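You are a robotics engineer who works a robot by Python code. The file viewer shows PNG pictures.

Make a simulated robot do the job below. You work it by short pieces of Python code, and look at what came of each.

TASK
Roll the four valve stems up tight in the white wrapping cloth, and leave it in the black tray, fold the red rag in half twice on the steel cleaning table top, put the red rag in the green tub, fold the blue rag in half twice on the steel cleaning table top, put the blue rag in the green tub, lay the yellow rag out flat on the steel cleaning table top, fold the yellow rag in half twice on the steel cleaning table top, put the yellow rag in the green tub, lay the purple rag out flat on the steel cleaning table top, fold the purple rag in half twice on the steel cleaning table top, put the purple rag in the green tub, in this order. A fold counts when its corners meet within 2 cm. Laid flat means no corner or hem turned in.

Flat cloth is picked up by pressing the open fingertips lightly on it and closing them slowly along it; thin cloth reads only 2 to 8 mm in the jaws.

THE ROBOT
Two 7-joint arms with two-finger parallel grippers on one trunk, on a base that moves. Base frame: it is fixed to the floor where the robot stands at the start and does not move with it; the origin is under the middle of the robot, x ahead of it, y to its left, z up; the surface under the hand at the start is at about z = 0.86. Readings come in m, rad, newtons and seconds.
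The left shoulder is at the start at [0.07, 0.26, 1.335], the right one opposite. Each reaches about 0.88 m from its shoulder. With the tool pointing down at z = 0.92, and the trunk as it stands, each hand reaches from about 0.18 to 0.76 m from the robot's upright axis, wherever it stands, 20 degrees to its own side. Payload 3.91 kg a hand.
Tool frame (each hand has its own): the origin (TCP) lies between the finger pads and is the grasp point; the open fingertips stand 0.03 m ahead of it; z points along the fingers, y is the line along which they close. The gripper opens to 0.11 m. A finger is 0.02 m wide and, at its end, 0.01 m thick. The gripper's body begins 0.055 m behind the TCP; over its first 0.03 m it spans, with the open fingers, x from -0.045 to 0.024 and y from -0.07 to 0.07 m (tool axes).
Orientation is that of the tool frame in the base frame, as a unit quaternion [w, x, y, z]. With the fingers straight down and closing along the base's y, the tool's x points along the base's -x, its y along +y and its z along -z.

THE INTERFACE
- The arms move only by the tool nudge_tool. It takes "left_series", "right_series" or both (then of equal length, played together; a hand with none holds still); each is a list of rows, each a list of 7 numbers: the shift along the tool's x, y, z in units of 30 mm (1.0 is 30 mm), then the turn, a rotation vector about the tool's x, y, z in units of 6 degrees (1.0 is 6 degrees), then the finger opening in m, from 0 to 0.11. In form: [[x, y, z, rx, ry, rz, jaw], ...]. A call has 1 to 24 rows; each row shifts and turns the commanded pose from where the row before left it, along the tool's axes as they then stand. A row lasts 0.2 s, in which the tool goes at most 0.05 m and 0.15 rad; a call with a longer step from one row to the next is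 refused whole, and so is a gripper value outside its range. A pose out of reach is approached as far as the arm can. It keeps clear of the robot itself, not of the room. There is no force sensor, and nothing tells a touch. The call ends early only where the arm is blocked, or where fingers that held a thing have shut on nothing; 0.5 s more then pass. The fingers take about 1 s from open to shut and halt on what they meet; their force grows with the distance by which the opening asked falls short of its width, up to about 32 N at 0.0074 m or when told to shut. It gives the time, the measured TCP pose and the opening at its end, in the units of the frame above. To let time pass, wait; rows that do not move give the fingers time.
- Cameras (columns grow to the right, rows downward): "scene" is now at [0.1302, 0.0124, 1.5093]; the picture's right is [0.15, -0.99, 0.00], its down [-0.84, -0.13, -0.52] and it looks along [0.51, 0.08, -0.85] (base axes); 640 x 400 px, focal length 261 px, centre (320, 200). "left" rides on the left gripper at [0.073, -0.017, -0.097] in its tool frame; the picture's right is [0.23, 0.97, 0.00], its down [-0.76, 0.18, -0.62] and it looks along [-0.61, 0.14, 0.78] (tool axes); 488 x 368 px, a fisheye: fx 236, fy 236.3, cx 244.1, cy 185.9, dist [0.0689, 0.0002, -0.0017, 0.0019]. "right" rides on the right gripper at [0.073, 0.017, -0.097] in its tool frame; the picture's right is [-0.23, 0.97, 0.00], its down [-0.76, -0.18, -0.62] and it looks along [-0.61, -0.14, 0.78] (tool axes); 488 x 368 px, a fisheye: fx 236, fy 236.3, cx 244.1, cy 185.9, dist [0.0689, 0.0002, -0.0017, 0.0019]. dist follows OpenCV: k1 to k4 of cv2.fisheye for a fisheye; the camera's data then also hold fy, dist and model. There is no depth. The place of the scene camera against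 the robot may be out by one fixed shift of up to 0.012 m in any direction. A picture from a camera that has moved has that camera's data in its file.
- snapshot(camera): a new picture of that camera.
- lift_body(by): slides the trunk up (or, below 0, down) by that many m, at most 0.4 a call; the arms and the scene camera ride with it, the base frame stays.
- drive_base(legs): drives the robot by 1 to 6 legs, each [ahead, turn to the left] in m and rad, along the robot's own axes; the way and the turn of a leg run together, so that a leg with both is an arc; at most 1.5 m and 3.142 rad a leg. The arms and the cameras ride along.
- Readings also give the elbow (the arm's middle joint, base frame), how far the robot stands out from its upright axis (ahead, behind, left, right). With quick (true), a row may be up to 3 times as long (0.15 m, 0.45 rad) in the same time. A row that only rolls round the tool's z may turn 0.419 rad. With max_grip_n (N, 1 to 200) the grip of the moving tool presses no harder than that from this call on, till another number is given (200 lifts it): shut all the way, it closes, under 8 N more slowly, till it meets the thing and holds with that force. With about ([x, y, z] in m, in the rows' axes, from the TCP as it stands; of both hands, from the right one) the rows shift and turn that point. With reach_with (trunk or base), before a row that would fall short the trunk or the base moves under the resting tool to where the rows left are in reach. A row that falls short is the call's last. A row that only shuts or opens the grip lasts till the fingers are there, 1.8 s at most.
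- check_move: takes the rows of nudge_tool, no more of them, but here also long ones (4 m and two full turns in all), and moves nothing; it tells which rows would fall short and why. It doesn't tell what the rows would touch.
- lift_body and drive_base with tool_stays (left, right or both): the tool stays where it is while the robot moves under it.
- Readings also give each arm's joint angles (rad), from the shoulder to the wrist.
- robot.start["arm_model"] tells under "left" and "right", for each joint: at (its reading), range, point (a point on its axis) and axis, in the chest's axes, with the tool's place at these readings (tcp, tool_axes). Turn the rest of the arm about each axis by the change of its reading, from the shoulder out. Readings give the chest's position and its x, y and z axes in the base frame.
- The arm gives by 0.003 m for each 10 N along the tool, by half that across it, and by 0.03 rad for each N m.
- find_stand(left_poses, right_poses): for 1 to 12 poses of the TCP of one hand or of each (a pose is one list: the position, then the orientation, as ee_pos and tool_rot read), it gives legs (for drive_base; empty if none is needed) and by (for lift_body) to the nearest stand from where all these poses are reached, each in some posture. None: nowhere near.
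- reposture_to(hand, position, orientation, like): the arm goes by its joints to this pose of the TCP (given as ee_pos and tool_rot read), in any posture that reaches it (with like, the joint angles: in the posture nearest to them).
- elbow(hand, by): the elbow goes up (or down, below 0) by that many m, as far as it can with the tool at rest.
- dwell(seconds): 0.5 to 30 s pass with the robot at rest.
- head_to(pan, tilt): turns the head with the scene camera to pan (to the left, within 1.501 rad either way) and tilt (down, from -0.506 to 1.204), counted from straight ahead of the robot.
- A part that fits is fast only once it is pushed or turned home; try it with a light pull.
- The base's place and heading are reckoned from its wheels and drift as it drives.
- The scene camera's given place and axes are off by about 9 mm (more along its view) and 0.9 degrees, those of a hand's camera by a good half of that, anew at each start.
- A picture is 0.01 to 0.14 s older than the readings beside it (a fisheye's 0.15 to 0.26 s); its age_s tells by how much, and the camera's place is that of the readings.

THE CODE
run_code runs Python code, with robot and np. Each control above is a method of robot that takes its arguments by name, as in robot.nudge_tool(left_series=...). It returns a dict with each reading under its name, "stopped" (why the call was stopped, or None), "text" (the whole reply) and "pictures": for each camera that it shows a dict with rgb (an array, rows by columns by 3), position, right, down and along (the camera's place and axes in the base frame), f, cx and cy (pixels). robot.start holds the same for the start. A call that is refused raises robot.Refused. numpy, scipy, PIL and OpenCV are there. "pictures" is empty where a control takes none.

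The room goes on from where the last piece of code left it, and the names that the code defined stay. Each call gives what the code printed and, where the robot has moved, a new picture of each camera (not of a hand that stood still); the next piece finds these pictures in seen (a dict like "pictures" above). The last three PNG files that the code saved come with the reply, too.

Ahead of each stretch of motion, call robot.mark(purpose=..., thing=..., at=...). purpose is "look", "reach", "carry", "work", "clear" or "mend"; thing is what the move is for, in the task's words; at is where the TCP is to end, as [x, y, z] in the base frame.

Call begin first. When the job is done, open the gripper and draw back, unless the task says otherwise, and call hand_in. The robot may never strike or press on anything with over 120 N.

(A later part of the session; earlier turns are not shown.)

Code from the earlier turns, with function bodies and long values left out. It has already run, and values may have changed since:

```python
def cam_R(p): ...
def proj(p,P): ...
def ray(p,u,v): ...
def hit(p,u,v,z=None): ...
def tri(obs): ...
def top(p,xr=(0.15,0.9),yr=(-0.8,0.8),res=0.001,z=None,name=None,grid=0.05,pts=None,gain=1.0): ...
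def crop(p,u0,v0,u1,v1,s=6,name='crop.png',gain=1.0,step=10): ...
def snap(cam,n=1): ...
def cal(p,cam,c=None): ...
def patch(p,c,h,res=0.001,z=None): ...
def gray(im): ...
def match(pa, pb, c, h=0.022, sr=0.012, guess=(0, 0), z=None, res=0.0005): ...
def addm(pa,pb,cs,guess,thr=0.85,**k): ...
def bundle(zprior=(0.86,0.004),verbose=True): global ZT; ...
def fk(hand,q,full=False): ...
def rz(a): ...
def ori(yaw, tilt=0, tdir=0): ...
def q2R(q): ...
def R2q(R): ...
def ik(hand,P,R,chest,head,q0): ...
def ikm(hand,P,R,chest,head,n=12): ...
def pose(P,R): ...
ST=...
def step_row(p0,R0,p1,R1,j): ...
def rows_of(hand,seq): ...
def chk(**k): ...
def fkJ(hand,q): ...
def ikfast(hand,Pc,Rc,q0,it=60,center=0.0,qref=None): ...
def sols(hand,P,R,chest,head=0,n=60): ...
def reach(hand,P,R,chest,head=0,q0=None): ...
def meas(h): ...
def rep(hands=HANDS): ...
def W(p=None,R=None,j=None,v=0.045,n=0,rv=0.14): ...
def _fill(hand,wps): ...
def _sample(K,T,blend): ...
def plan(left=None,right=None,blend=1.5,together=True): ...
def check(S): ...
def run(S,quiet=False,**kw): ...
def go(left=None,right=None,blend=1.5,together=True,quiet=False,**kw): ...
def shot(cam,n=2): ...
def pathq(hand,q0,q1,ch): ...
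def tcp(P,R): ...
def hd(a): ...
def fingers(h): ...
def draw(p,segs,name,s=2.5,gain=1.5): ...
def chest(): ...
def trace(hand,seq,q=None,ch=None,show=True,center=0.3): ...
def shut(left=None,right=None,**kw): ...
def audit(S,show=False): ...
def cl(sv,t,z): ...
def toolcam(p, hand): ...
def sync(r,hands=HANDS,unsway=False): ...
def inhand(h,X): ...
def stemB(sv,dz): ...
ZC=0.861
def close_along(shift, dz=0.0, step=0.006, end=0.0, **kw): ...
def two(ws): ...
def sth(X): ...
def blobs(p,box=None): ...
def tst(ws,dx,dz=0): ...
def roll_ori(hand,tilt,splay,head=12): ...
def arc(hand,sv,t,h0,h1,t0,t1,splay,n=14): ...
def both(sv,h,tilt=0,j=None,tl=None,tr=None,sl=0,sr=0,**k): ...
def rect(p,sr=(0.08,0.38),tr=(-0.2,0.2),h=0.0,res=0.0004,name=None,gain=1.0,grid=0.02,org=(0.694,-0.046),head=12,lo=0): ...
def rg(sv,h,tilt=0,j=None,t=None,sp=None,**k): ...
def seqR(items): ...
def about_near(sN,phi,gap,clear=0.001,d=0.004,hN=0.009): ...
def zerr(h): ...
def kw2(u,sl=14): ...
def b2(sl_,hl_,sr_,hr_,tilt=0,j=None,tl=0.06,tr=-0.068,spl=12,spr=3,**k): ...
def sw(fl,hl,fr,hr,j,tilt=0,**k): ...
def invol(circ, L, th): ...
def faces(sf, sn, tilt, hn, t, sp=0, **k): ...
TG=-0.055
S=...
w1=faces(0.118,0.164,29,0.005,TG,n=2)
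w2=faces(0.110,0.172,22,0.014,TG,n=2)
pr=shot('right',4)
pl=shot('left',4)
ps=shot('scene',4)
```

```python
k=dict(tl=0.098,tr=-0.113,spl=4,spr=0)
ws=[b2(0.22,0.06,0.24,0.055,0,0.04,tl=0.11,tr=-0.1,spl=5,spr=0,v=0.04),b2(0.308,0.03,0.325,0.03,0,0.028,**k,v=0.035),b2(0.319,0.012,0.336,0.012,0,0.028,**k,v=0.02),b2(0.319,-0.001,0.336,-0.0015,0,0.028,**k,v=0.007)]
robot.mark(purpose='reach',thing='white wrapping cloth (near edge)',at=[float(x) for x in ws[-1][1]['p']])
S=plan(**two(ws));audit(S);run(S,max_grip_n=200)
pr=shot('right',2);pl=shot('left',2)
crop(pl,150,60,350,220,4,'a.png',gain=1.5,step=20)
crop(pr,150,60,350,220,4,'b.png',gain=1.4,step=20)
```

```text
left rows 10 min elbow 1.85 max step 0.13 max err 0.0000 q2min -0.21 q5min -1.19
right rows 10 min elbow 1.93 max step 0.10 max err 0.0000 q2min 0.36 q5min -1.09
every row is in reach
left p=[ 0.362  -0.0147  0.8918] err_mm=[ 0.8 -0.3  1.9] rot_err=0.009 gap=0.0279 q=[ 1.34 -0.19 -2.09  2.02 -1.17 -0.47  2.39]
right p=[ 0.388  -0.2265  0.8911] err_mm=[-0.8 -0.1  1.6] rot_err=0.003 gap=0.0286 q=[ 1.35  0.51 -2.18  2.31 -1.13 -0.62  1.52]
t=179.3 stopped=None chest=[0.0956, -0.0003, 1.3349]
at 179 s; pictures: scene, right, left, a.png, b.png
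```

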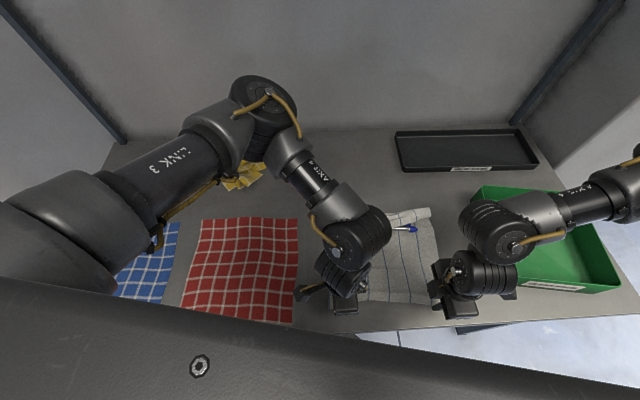

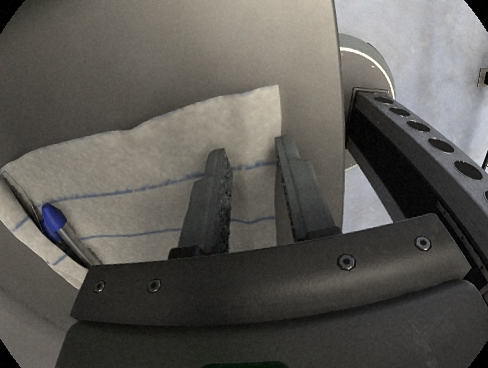

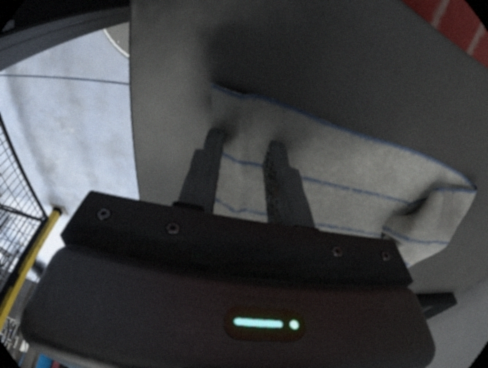

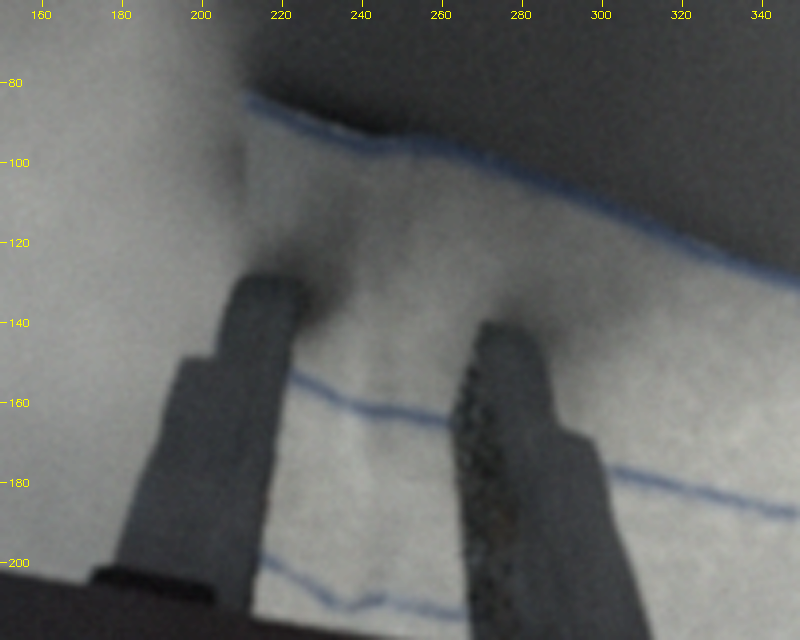

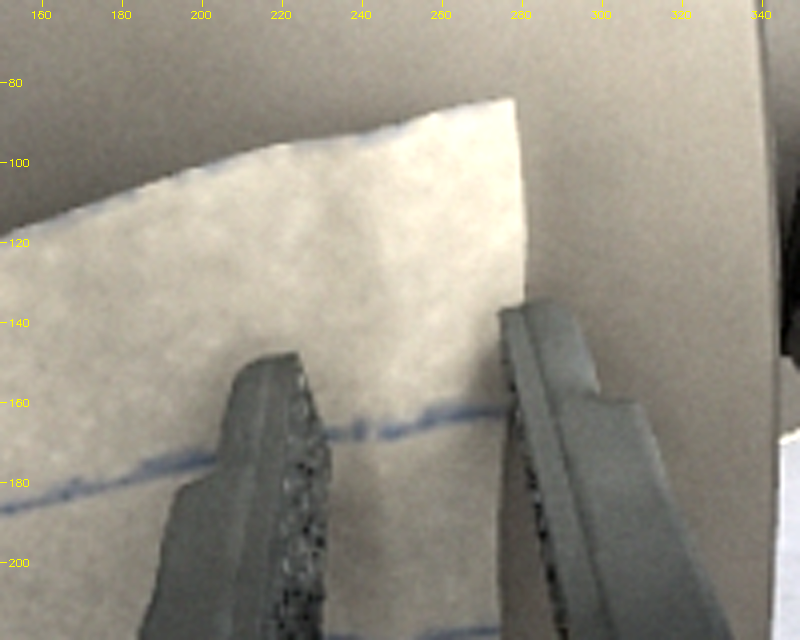

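```python
close_along({'left':hd(12)*0.7,'right':hd(12)*0.7},dz=0,step=0.006)
gl,gr=ST['rd']['left_finger_gap'],ST['rd']['right_finger_gap']
assert gl>0.0008 and gr>0.0008
CL3=[(0.157,0.011,0.013),(0.146,0.020,0.0125),(0.122,0.021,0.0125)];CR3=[(0.156,0.009,0.010),(0.140,0.021,0.012),(0.118,0.016,0.012)]
ws=[]
for th,sl_,tilt in ((8,0.003,-1),(25,0.007,-5),(45,0.008,-9),(70,0.007,-12),(95,0.005,-14),(120,0.002,-14),(145,-0.001,-12),(165,-0.002,-10),(182,-0.002,-8)):
    a=invol(CL3,0.152-sl_,th);b=invol(CR3,0.170-sl_,th);f=min(1,th/150)
    ws.append(b2(a[0],a[1],b[0],b[1],tilt,0.0,tl=0.098-0.005*f,tr=-0.113-0.008*f,spl=4+5*f,spr=0,v=0.03 if th<130 else 0.016))
print(np.round(a,3),np.round(b,3))
robot.mark(purpose='work',thing='white wrapping cloth (wind it round the stems)',at=[float(x) for x in ws[-1][1]['p']])
S=plan(**two(ws));audit(S);run(S)
pr=shot('right',3);pl=shot('left',3)
crop(pl,60,0,320,230,4,'a.png',gain=1.5,step=20)
crop(pr,200,0,460,230,4,'b.png',gain=1.4,step=20)
ps=shot('scene',4);rect(ps,sr=(-0.04,0.22),tr=(-0.2,0.2),h=0.01,res=0.0004,name='c.png',gain=1.4,lo=20)
```

```text
left p=[ 0.3716 -0.0127  0.8919] err_mm=[ 0.9 -0.3  2. ] rot_err=0.011 gap=0.0020 q=[ 1.36 -0.18 -2.1   2.01 -1.14 -0.45  2.35]
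right p=[ 0.397  -0.2249  0.8911] err_mm=[-1.4 -0.5  1.6] rot_err=0.005 gap=0.0017 q=[ 1.37  0.51 -2.19  2.29 -1.1  -0.59  1.49]
t=180.5 stopped=None chest=[0.0955, -0.0004, 1.3353]
[0.047 0.031] [0.021 0.029]
left rows 21 min elbow 1.27 max step 0.09 max err 0.0000 q2min -0.17 q5min -1.17
right rows 21 min elbow 0.87 max step 0.15 max err 0.0000 q2min 0.06 q5min -1.13
every row is in reach
left p=[0.6333 0.0413 0.921 ] err_mm=[ 1.3  0.6 -0.2] rot_err=0.011 gap=0.0020 q=[ 1.48  0.1  -2.03  1.29 -0.95  0.2   1.46]
right p=[ 0.7029 -0.1681  0.9203] err_mm=[-0.  -0.3  0.7] rot_err=0.005 gap=0.0017 q=[ 1.51  0.06 -2.25  0.92 -1.08  0.44  0.73]
t=185.2 stopped=None chest=[0.0962, -0.0004, 1.3352]
at 185 s; pictures: scene, right, left, a.png, b.png, c.png
```

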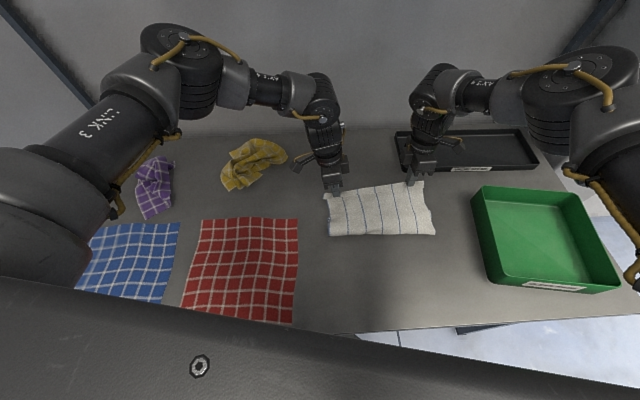

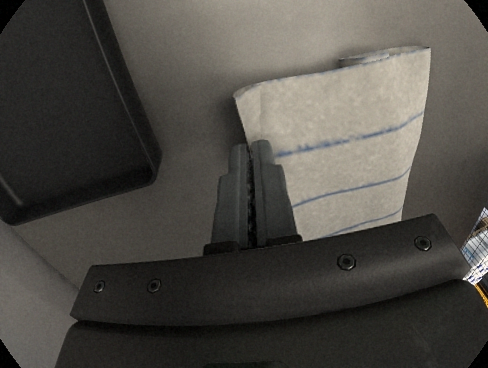

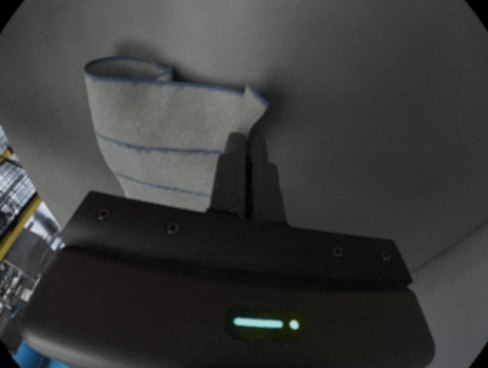

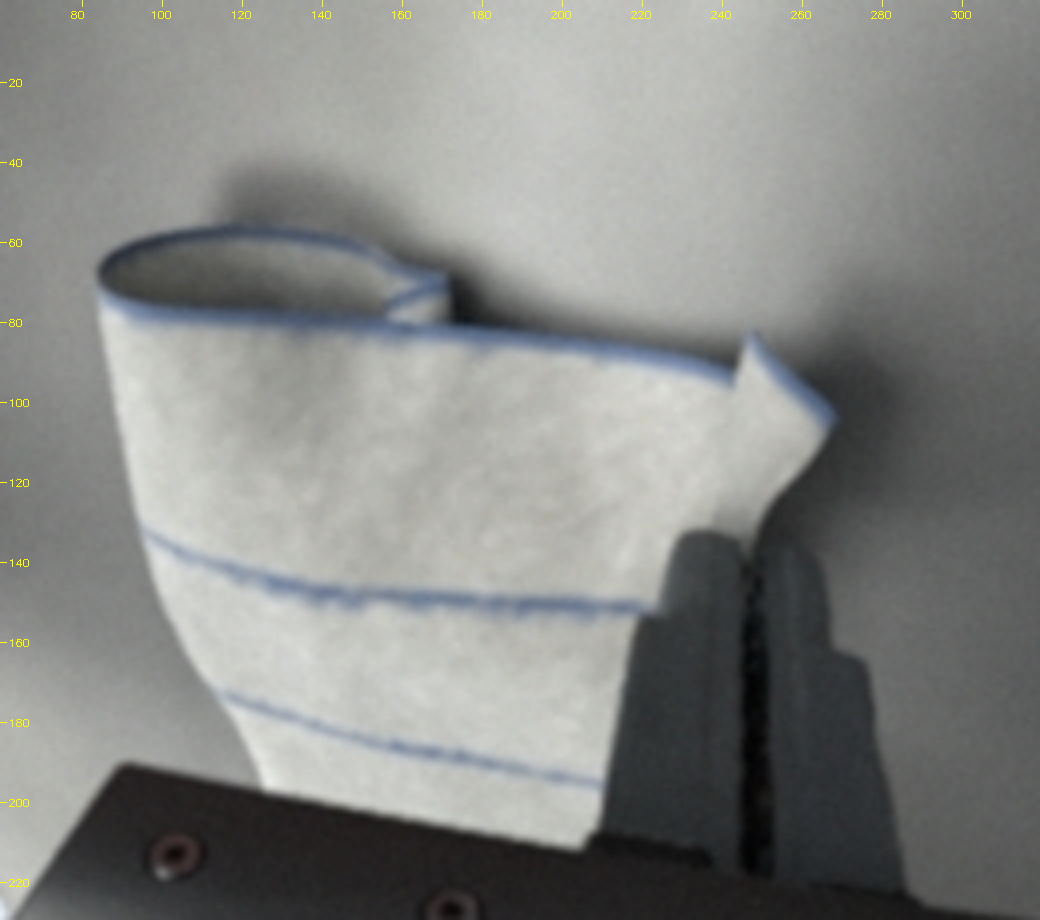

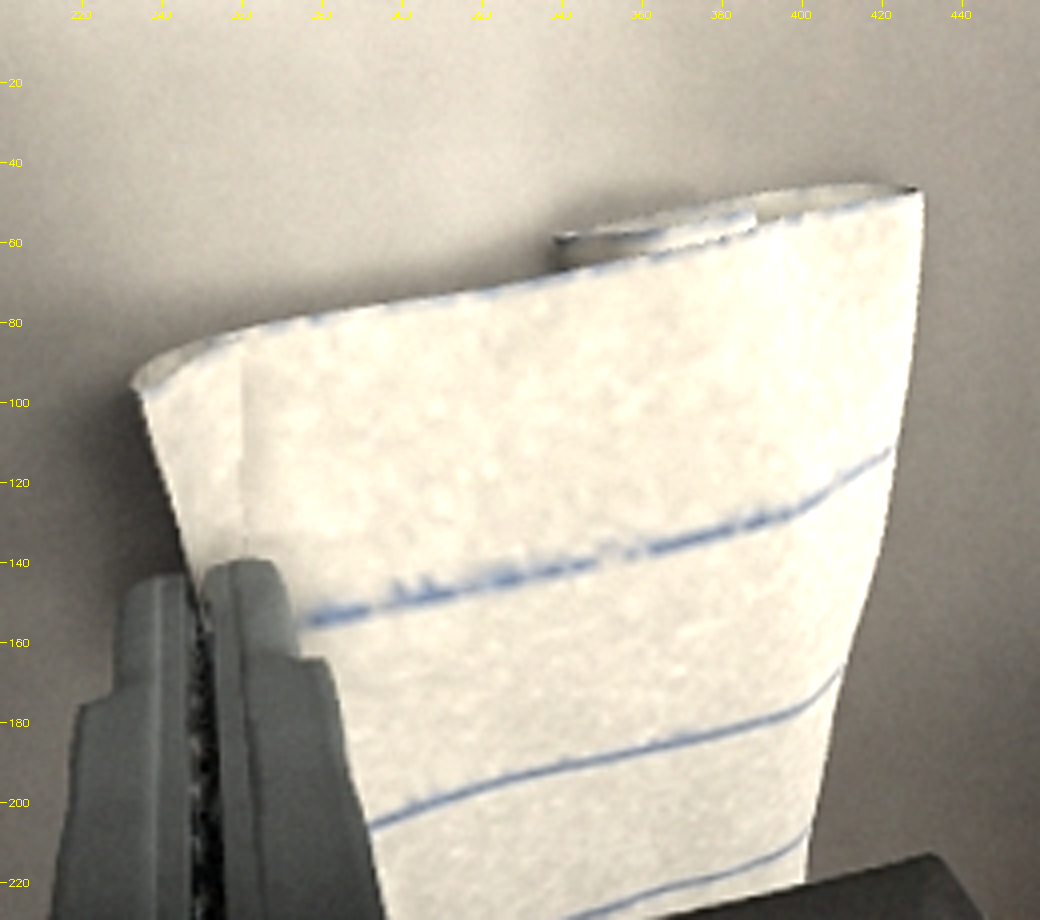

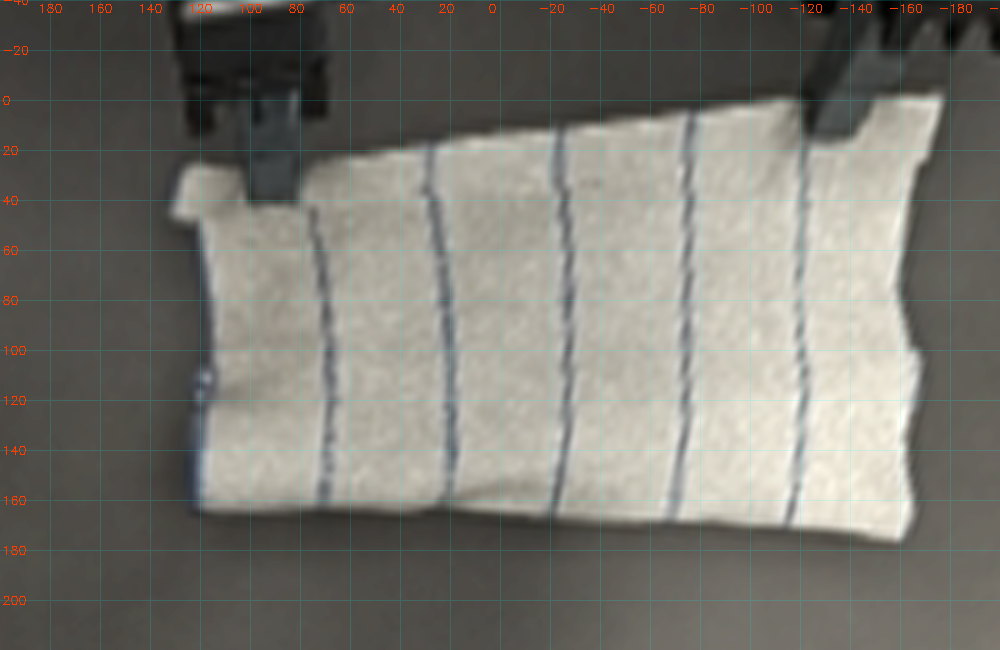

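```python
k=dict(tl=0.093,tr=-0.121,spl=4,spr=0)
ws=[b2(0.048,0.016,0.019,0.015,-4,0.0,**k,v=0.012),b2(0.052,0.0025,0.022,0.002,0,0.0,**k,v=0.008),
    b2(0.056,0.0025,0.026,0.002,0,0.014,**k,n=2),b2(0.058,0.002,0.028,0.0015,0,0.020,**k,n=1.5),
    b2(0.022,0.002,-0.007,0.0015,0,0.020,**k,v=0.008),
    b2(0.017,0.015,-0.009,0.015,1,0.020,**k,n=1),
    b2(0.03,0.055,0.01,0.055,2,0.03,**k,v=0.03)]
robot.mark(purpose='work',thing='white wrapping cloth (lay its end down)',at=[float(x) for x in ws[-1][1]['p']])
S=plan(**two(ws),blend=0.8);audit(S);run(S)
pr=shot('right',3);pl=shot('left',3)
crop(pl,60,0,320,230,4,'a.png',gain=1.5,step=20)
crop(pr,180,0,440,230,4,'b.png',gain=1.4,step=20)
ps=shot('scene',4);rect(ps,sr=(-0.04,0.22),tr=(-0.2,0.2),h=0.01,res=0.0004,name='c.png',gain=1.4,lo=20)
```

```text
left rows 15 min elbow 1.15 max step 0.11 max err 0.0000 q2min 0.04 q5min -1.12
right rows 15 min elbow 0.82 max step 0.18 max err 0.0000 q2min 0.09 q5min -1.13
every row is in reach
left p=[0.6458 0.0415 0.946 ] err_mm=[1.9 0.9 0.1] rot_err=0.008 gap=0.0299 q=[ 1.57  0.05 -2.07  1.39 -1.    0.05  1.57]
right p=[ 0.7086 -0.1669  0.946 ] err_mm=[ 0.2 -0.2  0. ] rot_err=0.003 gap=0.0299 q=[ 1.58  0.2  -2.12  1.2  -1.02  0.17  0.85]
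t=188.7 stopped=None chest=[0.0966, -0.0006, 1.3341]
at 189 s; pictures: scene, right, left, a.png, b.png, c.png
```

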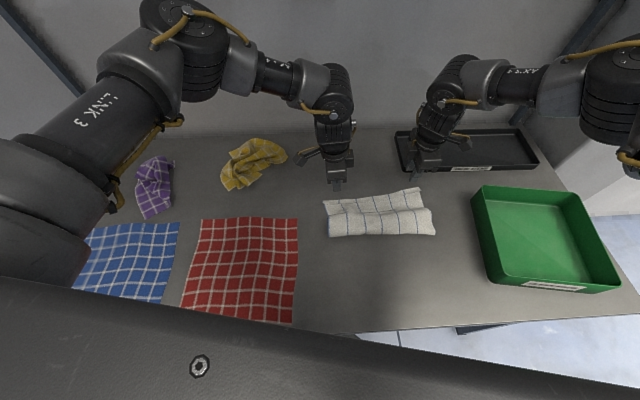

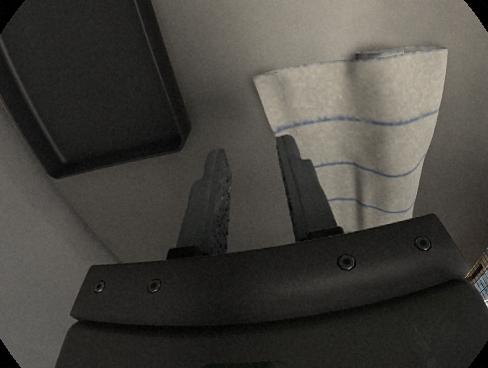

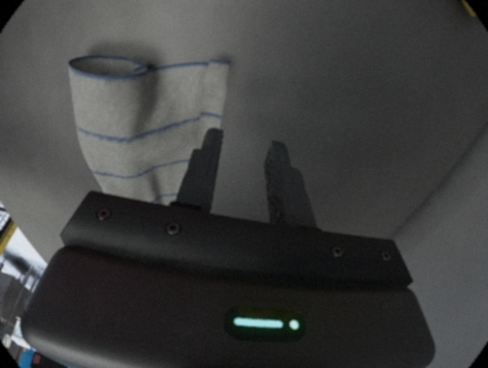

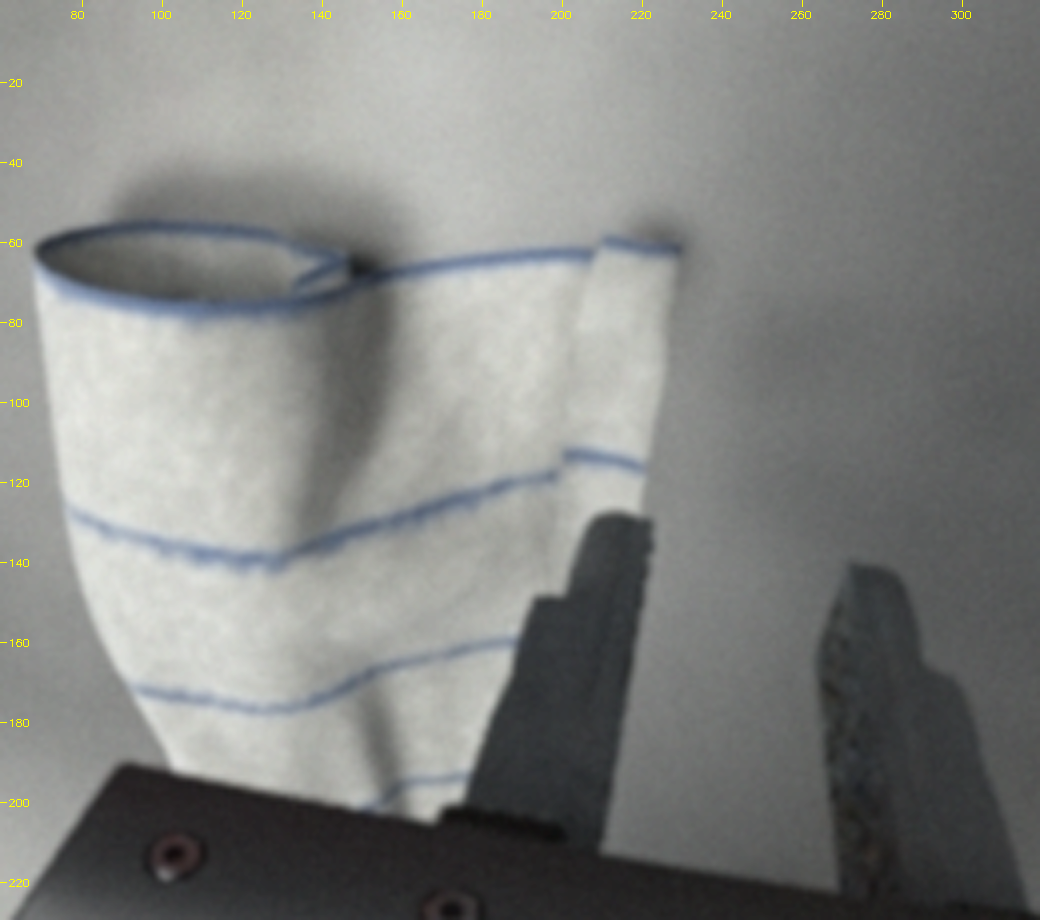

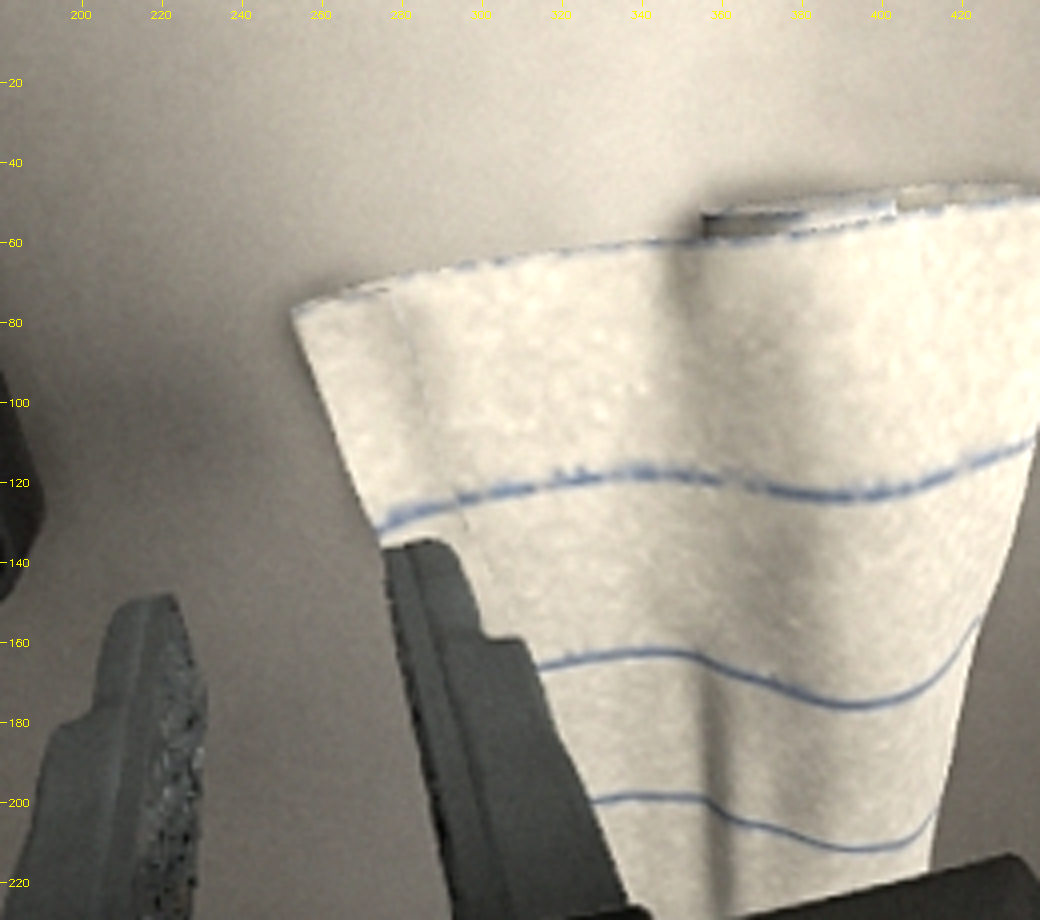

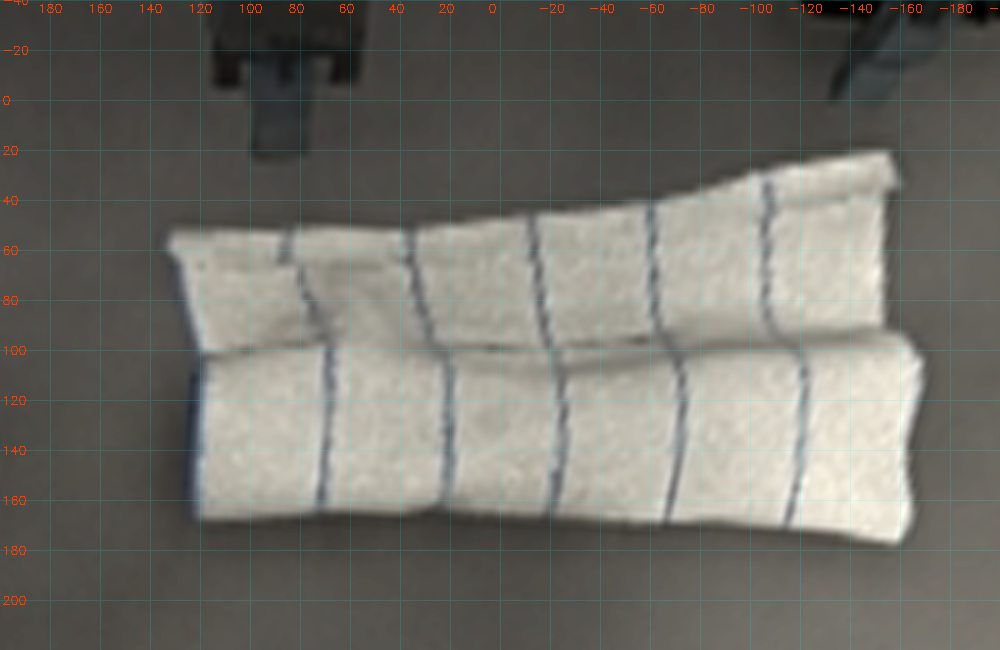

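```python
TG=-0.008
RL_=roll_ori('left',0,28)
wl=[W(tcp(cl(0.07,0.16,ZC+0.07),roll_ori('left',0,18)),roll_ori('left',0,18),0.06,v=0.04),W(tcp(cl(0.125,0.215,ZC+0.05),RL_),RL_,0.09,v=0.035)]
wr=[rg(0.07,0.065,0,0.06,-0.07,0,v=0.03),rg(0.133,0.055,0,0.078,TG,0,v=0.03),rg(0.134,0.02,0,0.078,TG,0,v=0.02),rg(0.134,0.006,0,0.076,TG,0,v=0.008)]
robot.mark(purpose='reach',thing='white wrapping cloth roll',at=[float(x) for x in wr[-1]['p']])
S=plan(left=wl,right=wr,together=False);audit(S);run(S)
run(seqR([rg(0.134,0.006,0,j,TG,0) for j in (0.068,0.060,0.053,0.047,0.041,0.036,0.036)]),max_grip_n=18)
pr=shot('right',3);pl=shot('left',3)
crop(pl,160,110,340,230,5,'a.png',gain=1.5,step=20)
crop(pr,100,0,400,240,3,'b.png',gain=1.4,step=20)
ps=shot('scene',4);rect(ps,sr=(-0.04,0.22),tr=(-0.2,0.2),h=0.01,res=0.0004,name='c.png',gain=1.4,lo=20)
```

```text
left rows 11 min elbow 1.44 max step 0.17 max err 0.0000 q2min 0.12 q5min -1.07
right rows 11 min elbow 1.23 max step 0.11 max err 0.0000 q2min 0.14 q5min -1.11
every row is in reach
left p=[0.5254 0.1527 0.9372] err_mm=[ 1.3  0.6 -0.3] rot_err=0.007 gap=0.0901 q=[ 1.42  0.71 -2.04  2.05 -0.6  -0.27  1.34]
right p=[ 0.5643 -0.0812  0.8973] err_mm=[-0.3  0.5  0.3] rot_err=0.004 gap=0.0779 q=[ 1.44  0.14 -2.04  1.62 -1.1  -0.15  1.27]
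t=191.4 stopped=None chest=[0.0964, -0.0003, 1.3354]
right p=[ 0.5637 -0.0817  0.8972] err_mm=[-0.9 -0.   0.2] rot_err=0.003 gap=0.0354 q=[ 1.44  0.14 -2.04  1.62 -1.1  -0.15  1.26]
t=194.4 stopped=None chest=[0.0963, -0.0003, 1.3354]
at 194 s; pictures: scene, right, left, a.png, b.png, c.png
```

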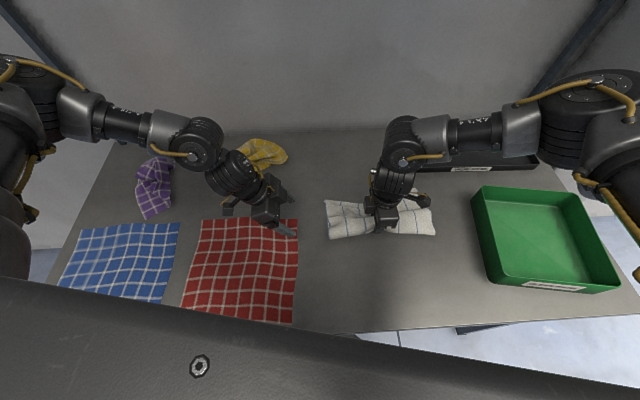

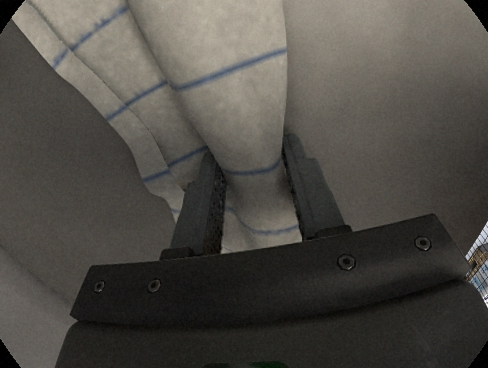

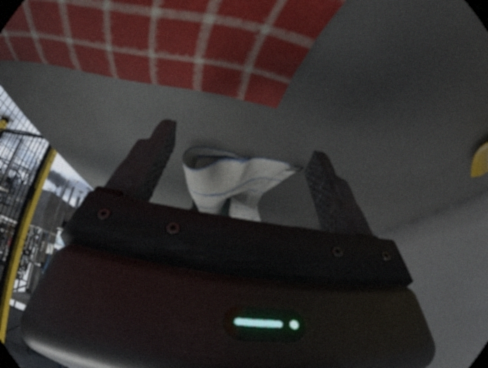

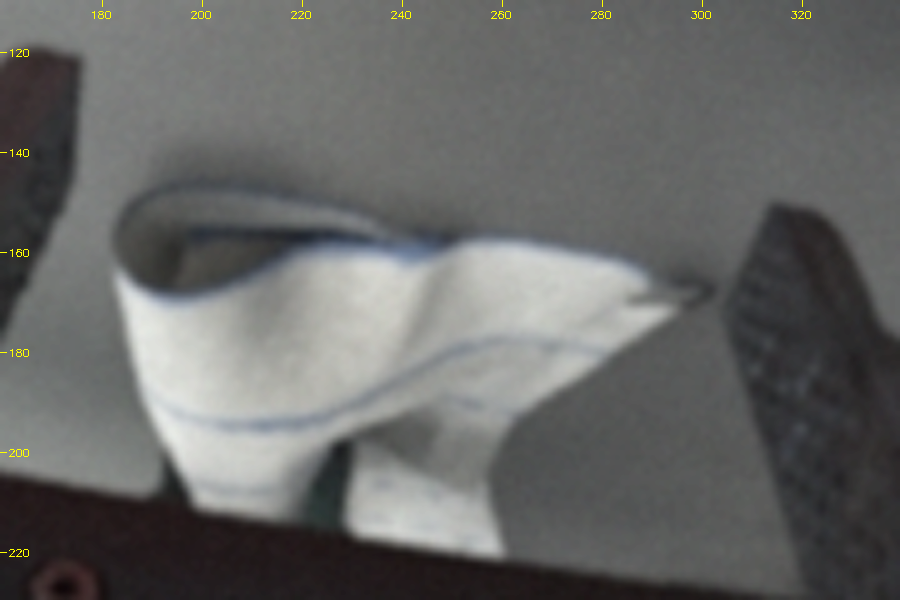

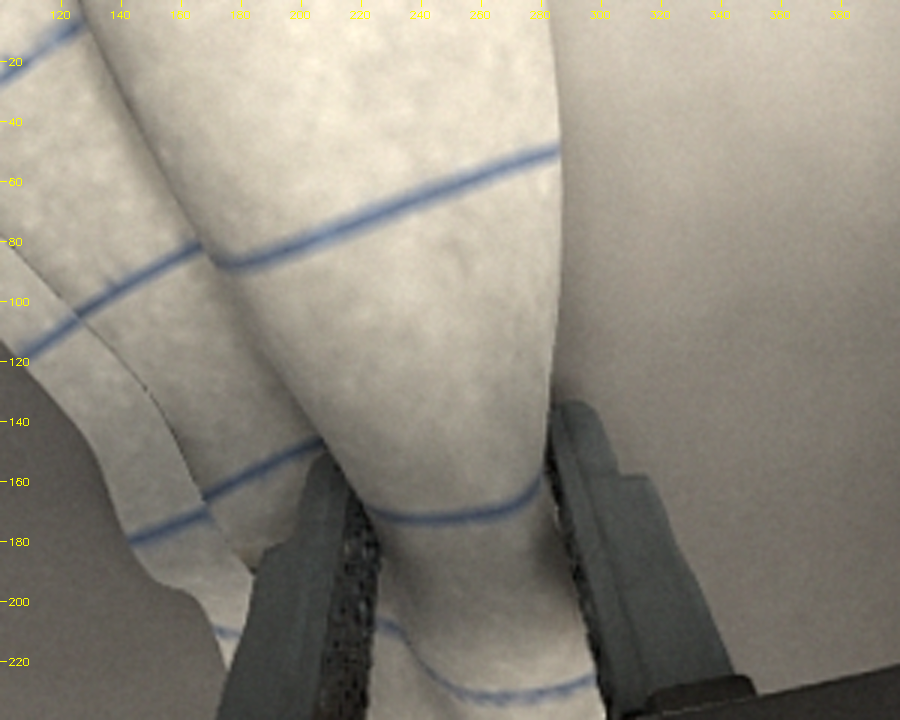

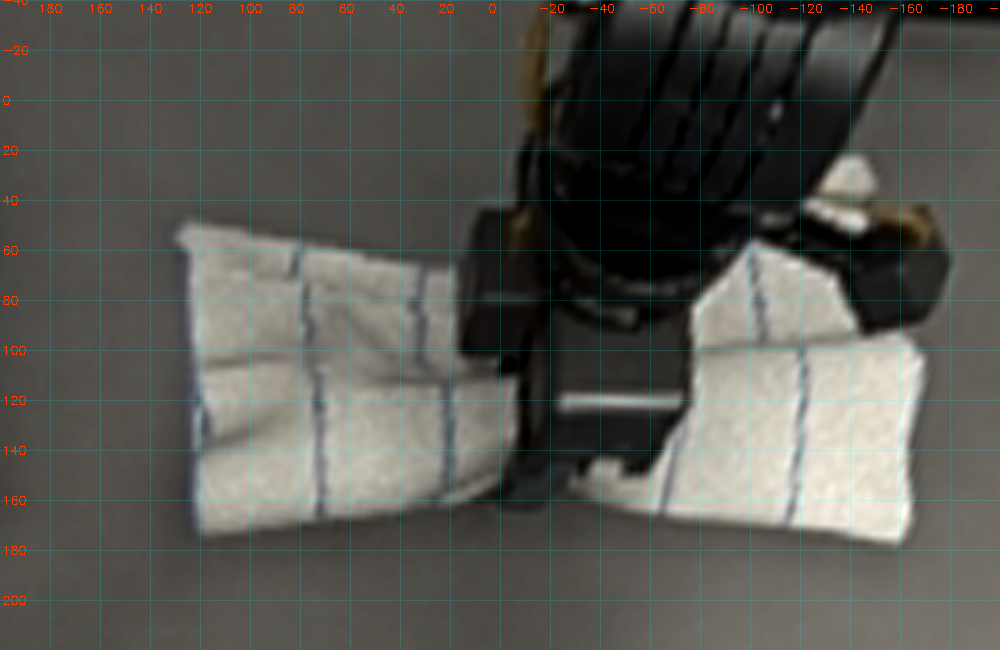

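```python
run(seqR([rg(0.134,0.0055,0,j,TG,0) for j in (0.031,0.026,0.020,0.0,0.0,0.0)]),max_grip_n=200)
pr=shot('right',3);pl=shot('left',3)
crop(pl,160,110,340,230,5,'a.png',gain=1.5,step=20)
crop(pr,100,0,400,240,3,'b.png',gain=1.4,step=20)
```

```text
right p=[ 0.5641 -0.0817  0.8973] err_mm=[-0.5 -0.   0.8] rot_err=0.005 gap=0.0306 q=[ 1.44  0.14 -2.03  1.62 -1.1  -0.15  1.26]
t=196.0 stopped=None chest=[0.0963, -0.0004, 1.3354]
at 196 s; pictures: scene, right, a.png, b.png
```

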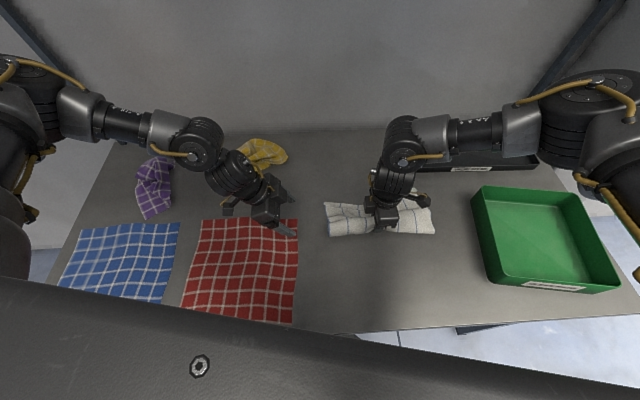

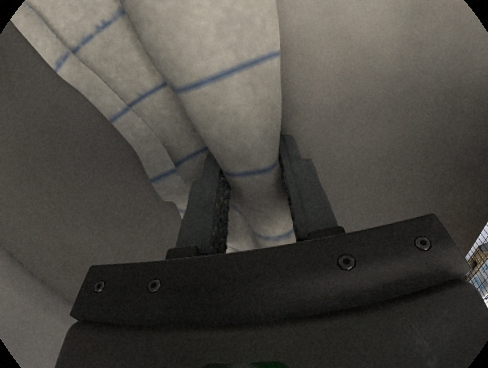

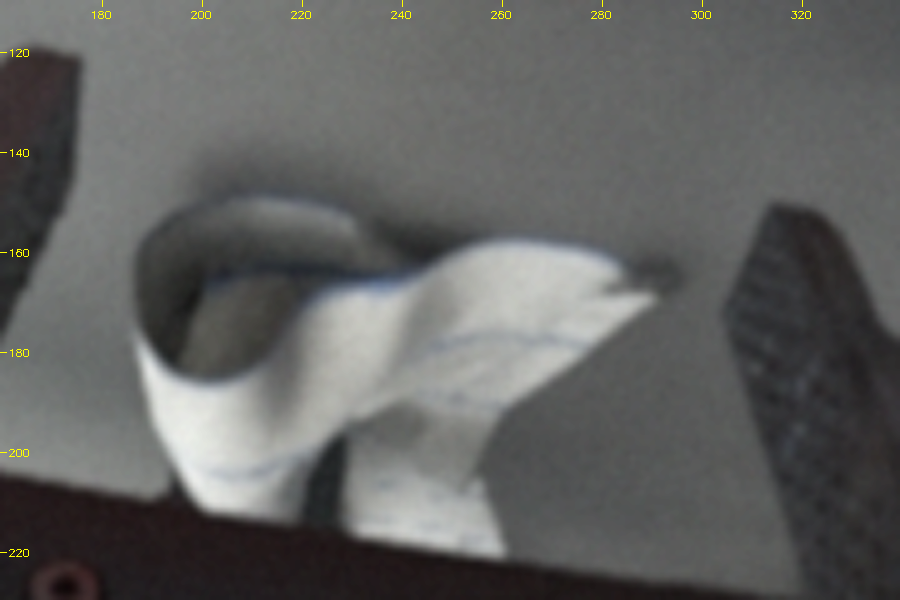

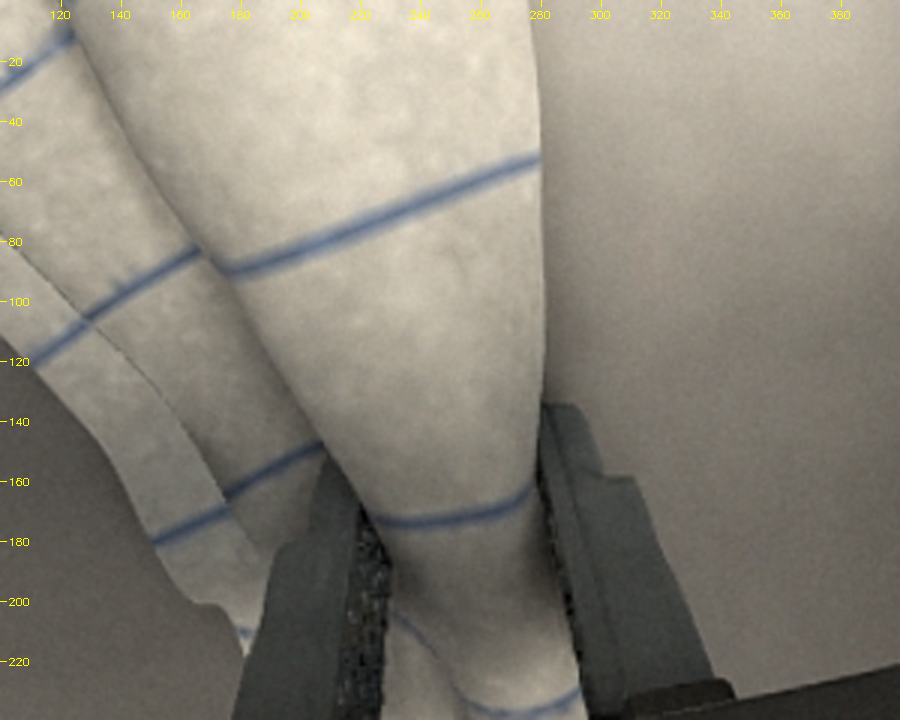

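```python
robot.mark(purpose='carry',thing='white wrapping cloth roll',at=[0.87,-0.345,0.90])
go(right=[rg(0.134,0.018,0,0.0,TG,0,v=0.004)],blend=1.0)
g1=ST['rd']['right_finger_gap']
if g1>0.026:
    go(right=[rg(0.134,0.04,0,0.0,TG,0,v=0.008),rg(0.128,0.075,0,0.0,TG-0.01,0,v=0.014)])
pr=shot('right',3);pl=shot('left',3)
crop(pl,150,110,340,240,5,'a.png',gain=1.5,step=20)
crop(pr,100,0,400,240,3,'b.png',gain=1.4,step=20)
ps=shot('scene',4);crop(ps,305,170,465,250,6,'c.png',gain=1.3)
```

```text
right p=[ 0.5642 -0.0818  0.9087] err_mm=[-0.4 -0.1 -0.3] rot_err=0.005 gap=0.0143 q=[ 1.48  0.14 -2.04  1.65 -1.1  -0.14  1.29]
t=197.9 stopped=None chest=[0.0964, -0.0003, 1.3342]
at 198 s; pictures: scene, right, a.png, b.png, c.png
```

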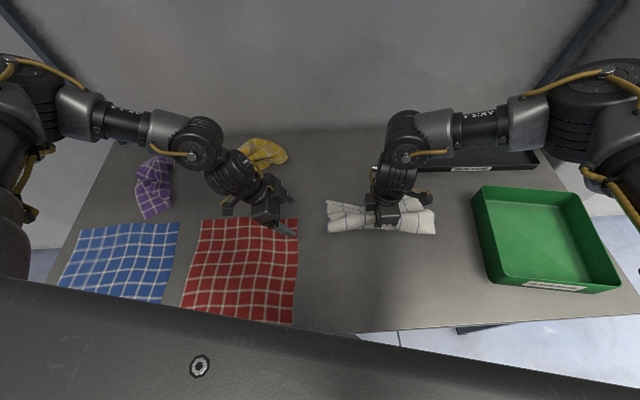

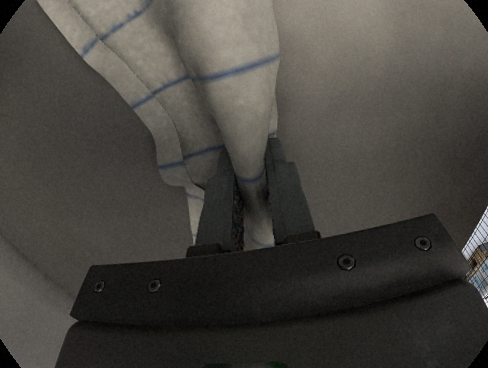

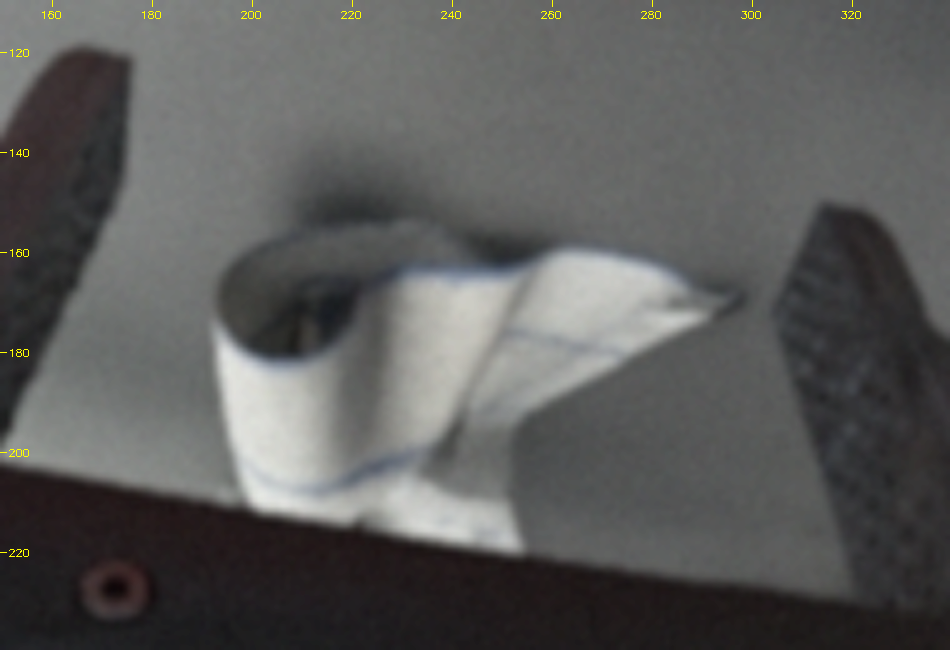

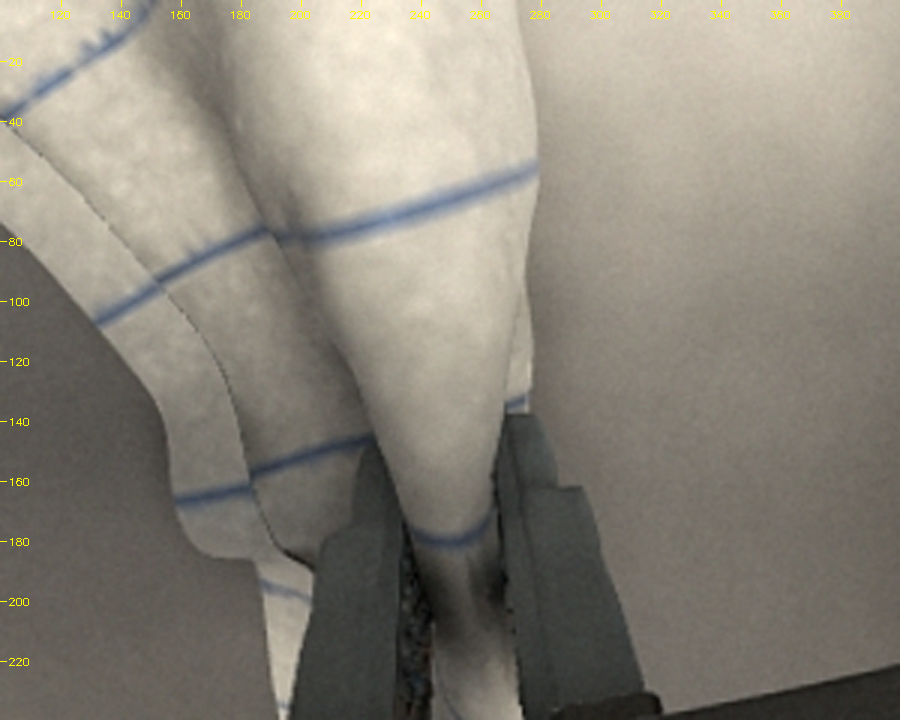

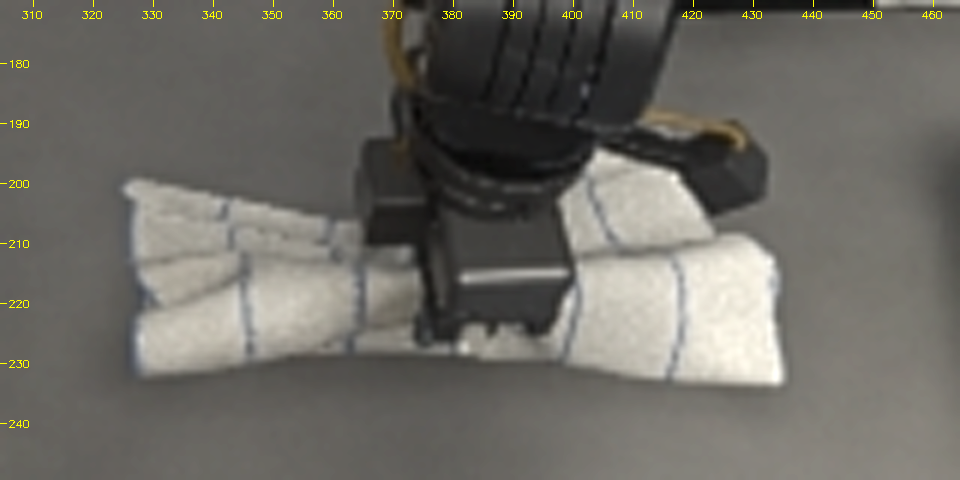

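```python
go(right=[rg(0.134,0.036,0,0.0,TG,0,v=0.005)],blend=1.0)
pr=shot('right',3);pl=shot('left',3)
crop(pl,150,110,340,240,5,'a.png',gain=1.5,step=20)
crop(pr,100,0,400,240,3,'b.png',gain=1.4,step=20)
ps=shot('scene',4);crop(ps,305,170,465,250,6,'c.png',gain=1.3)
```

```text
right p=[ 0.5644 -0.0817  0.9257] err_mm=[-0.2 -0.  -1.3] rot_err=0.007 gap=0.0143 q=[ 1.5   0.15 -2.02  1.69 -1.12 -0.12  1.32]
t=199.2 stopped=None chest=[0.0969, -0.0004, 1.3342]
at 199 s; pictures: scene, right, a.png, b.png, c.png
```

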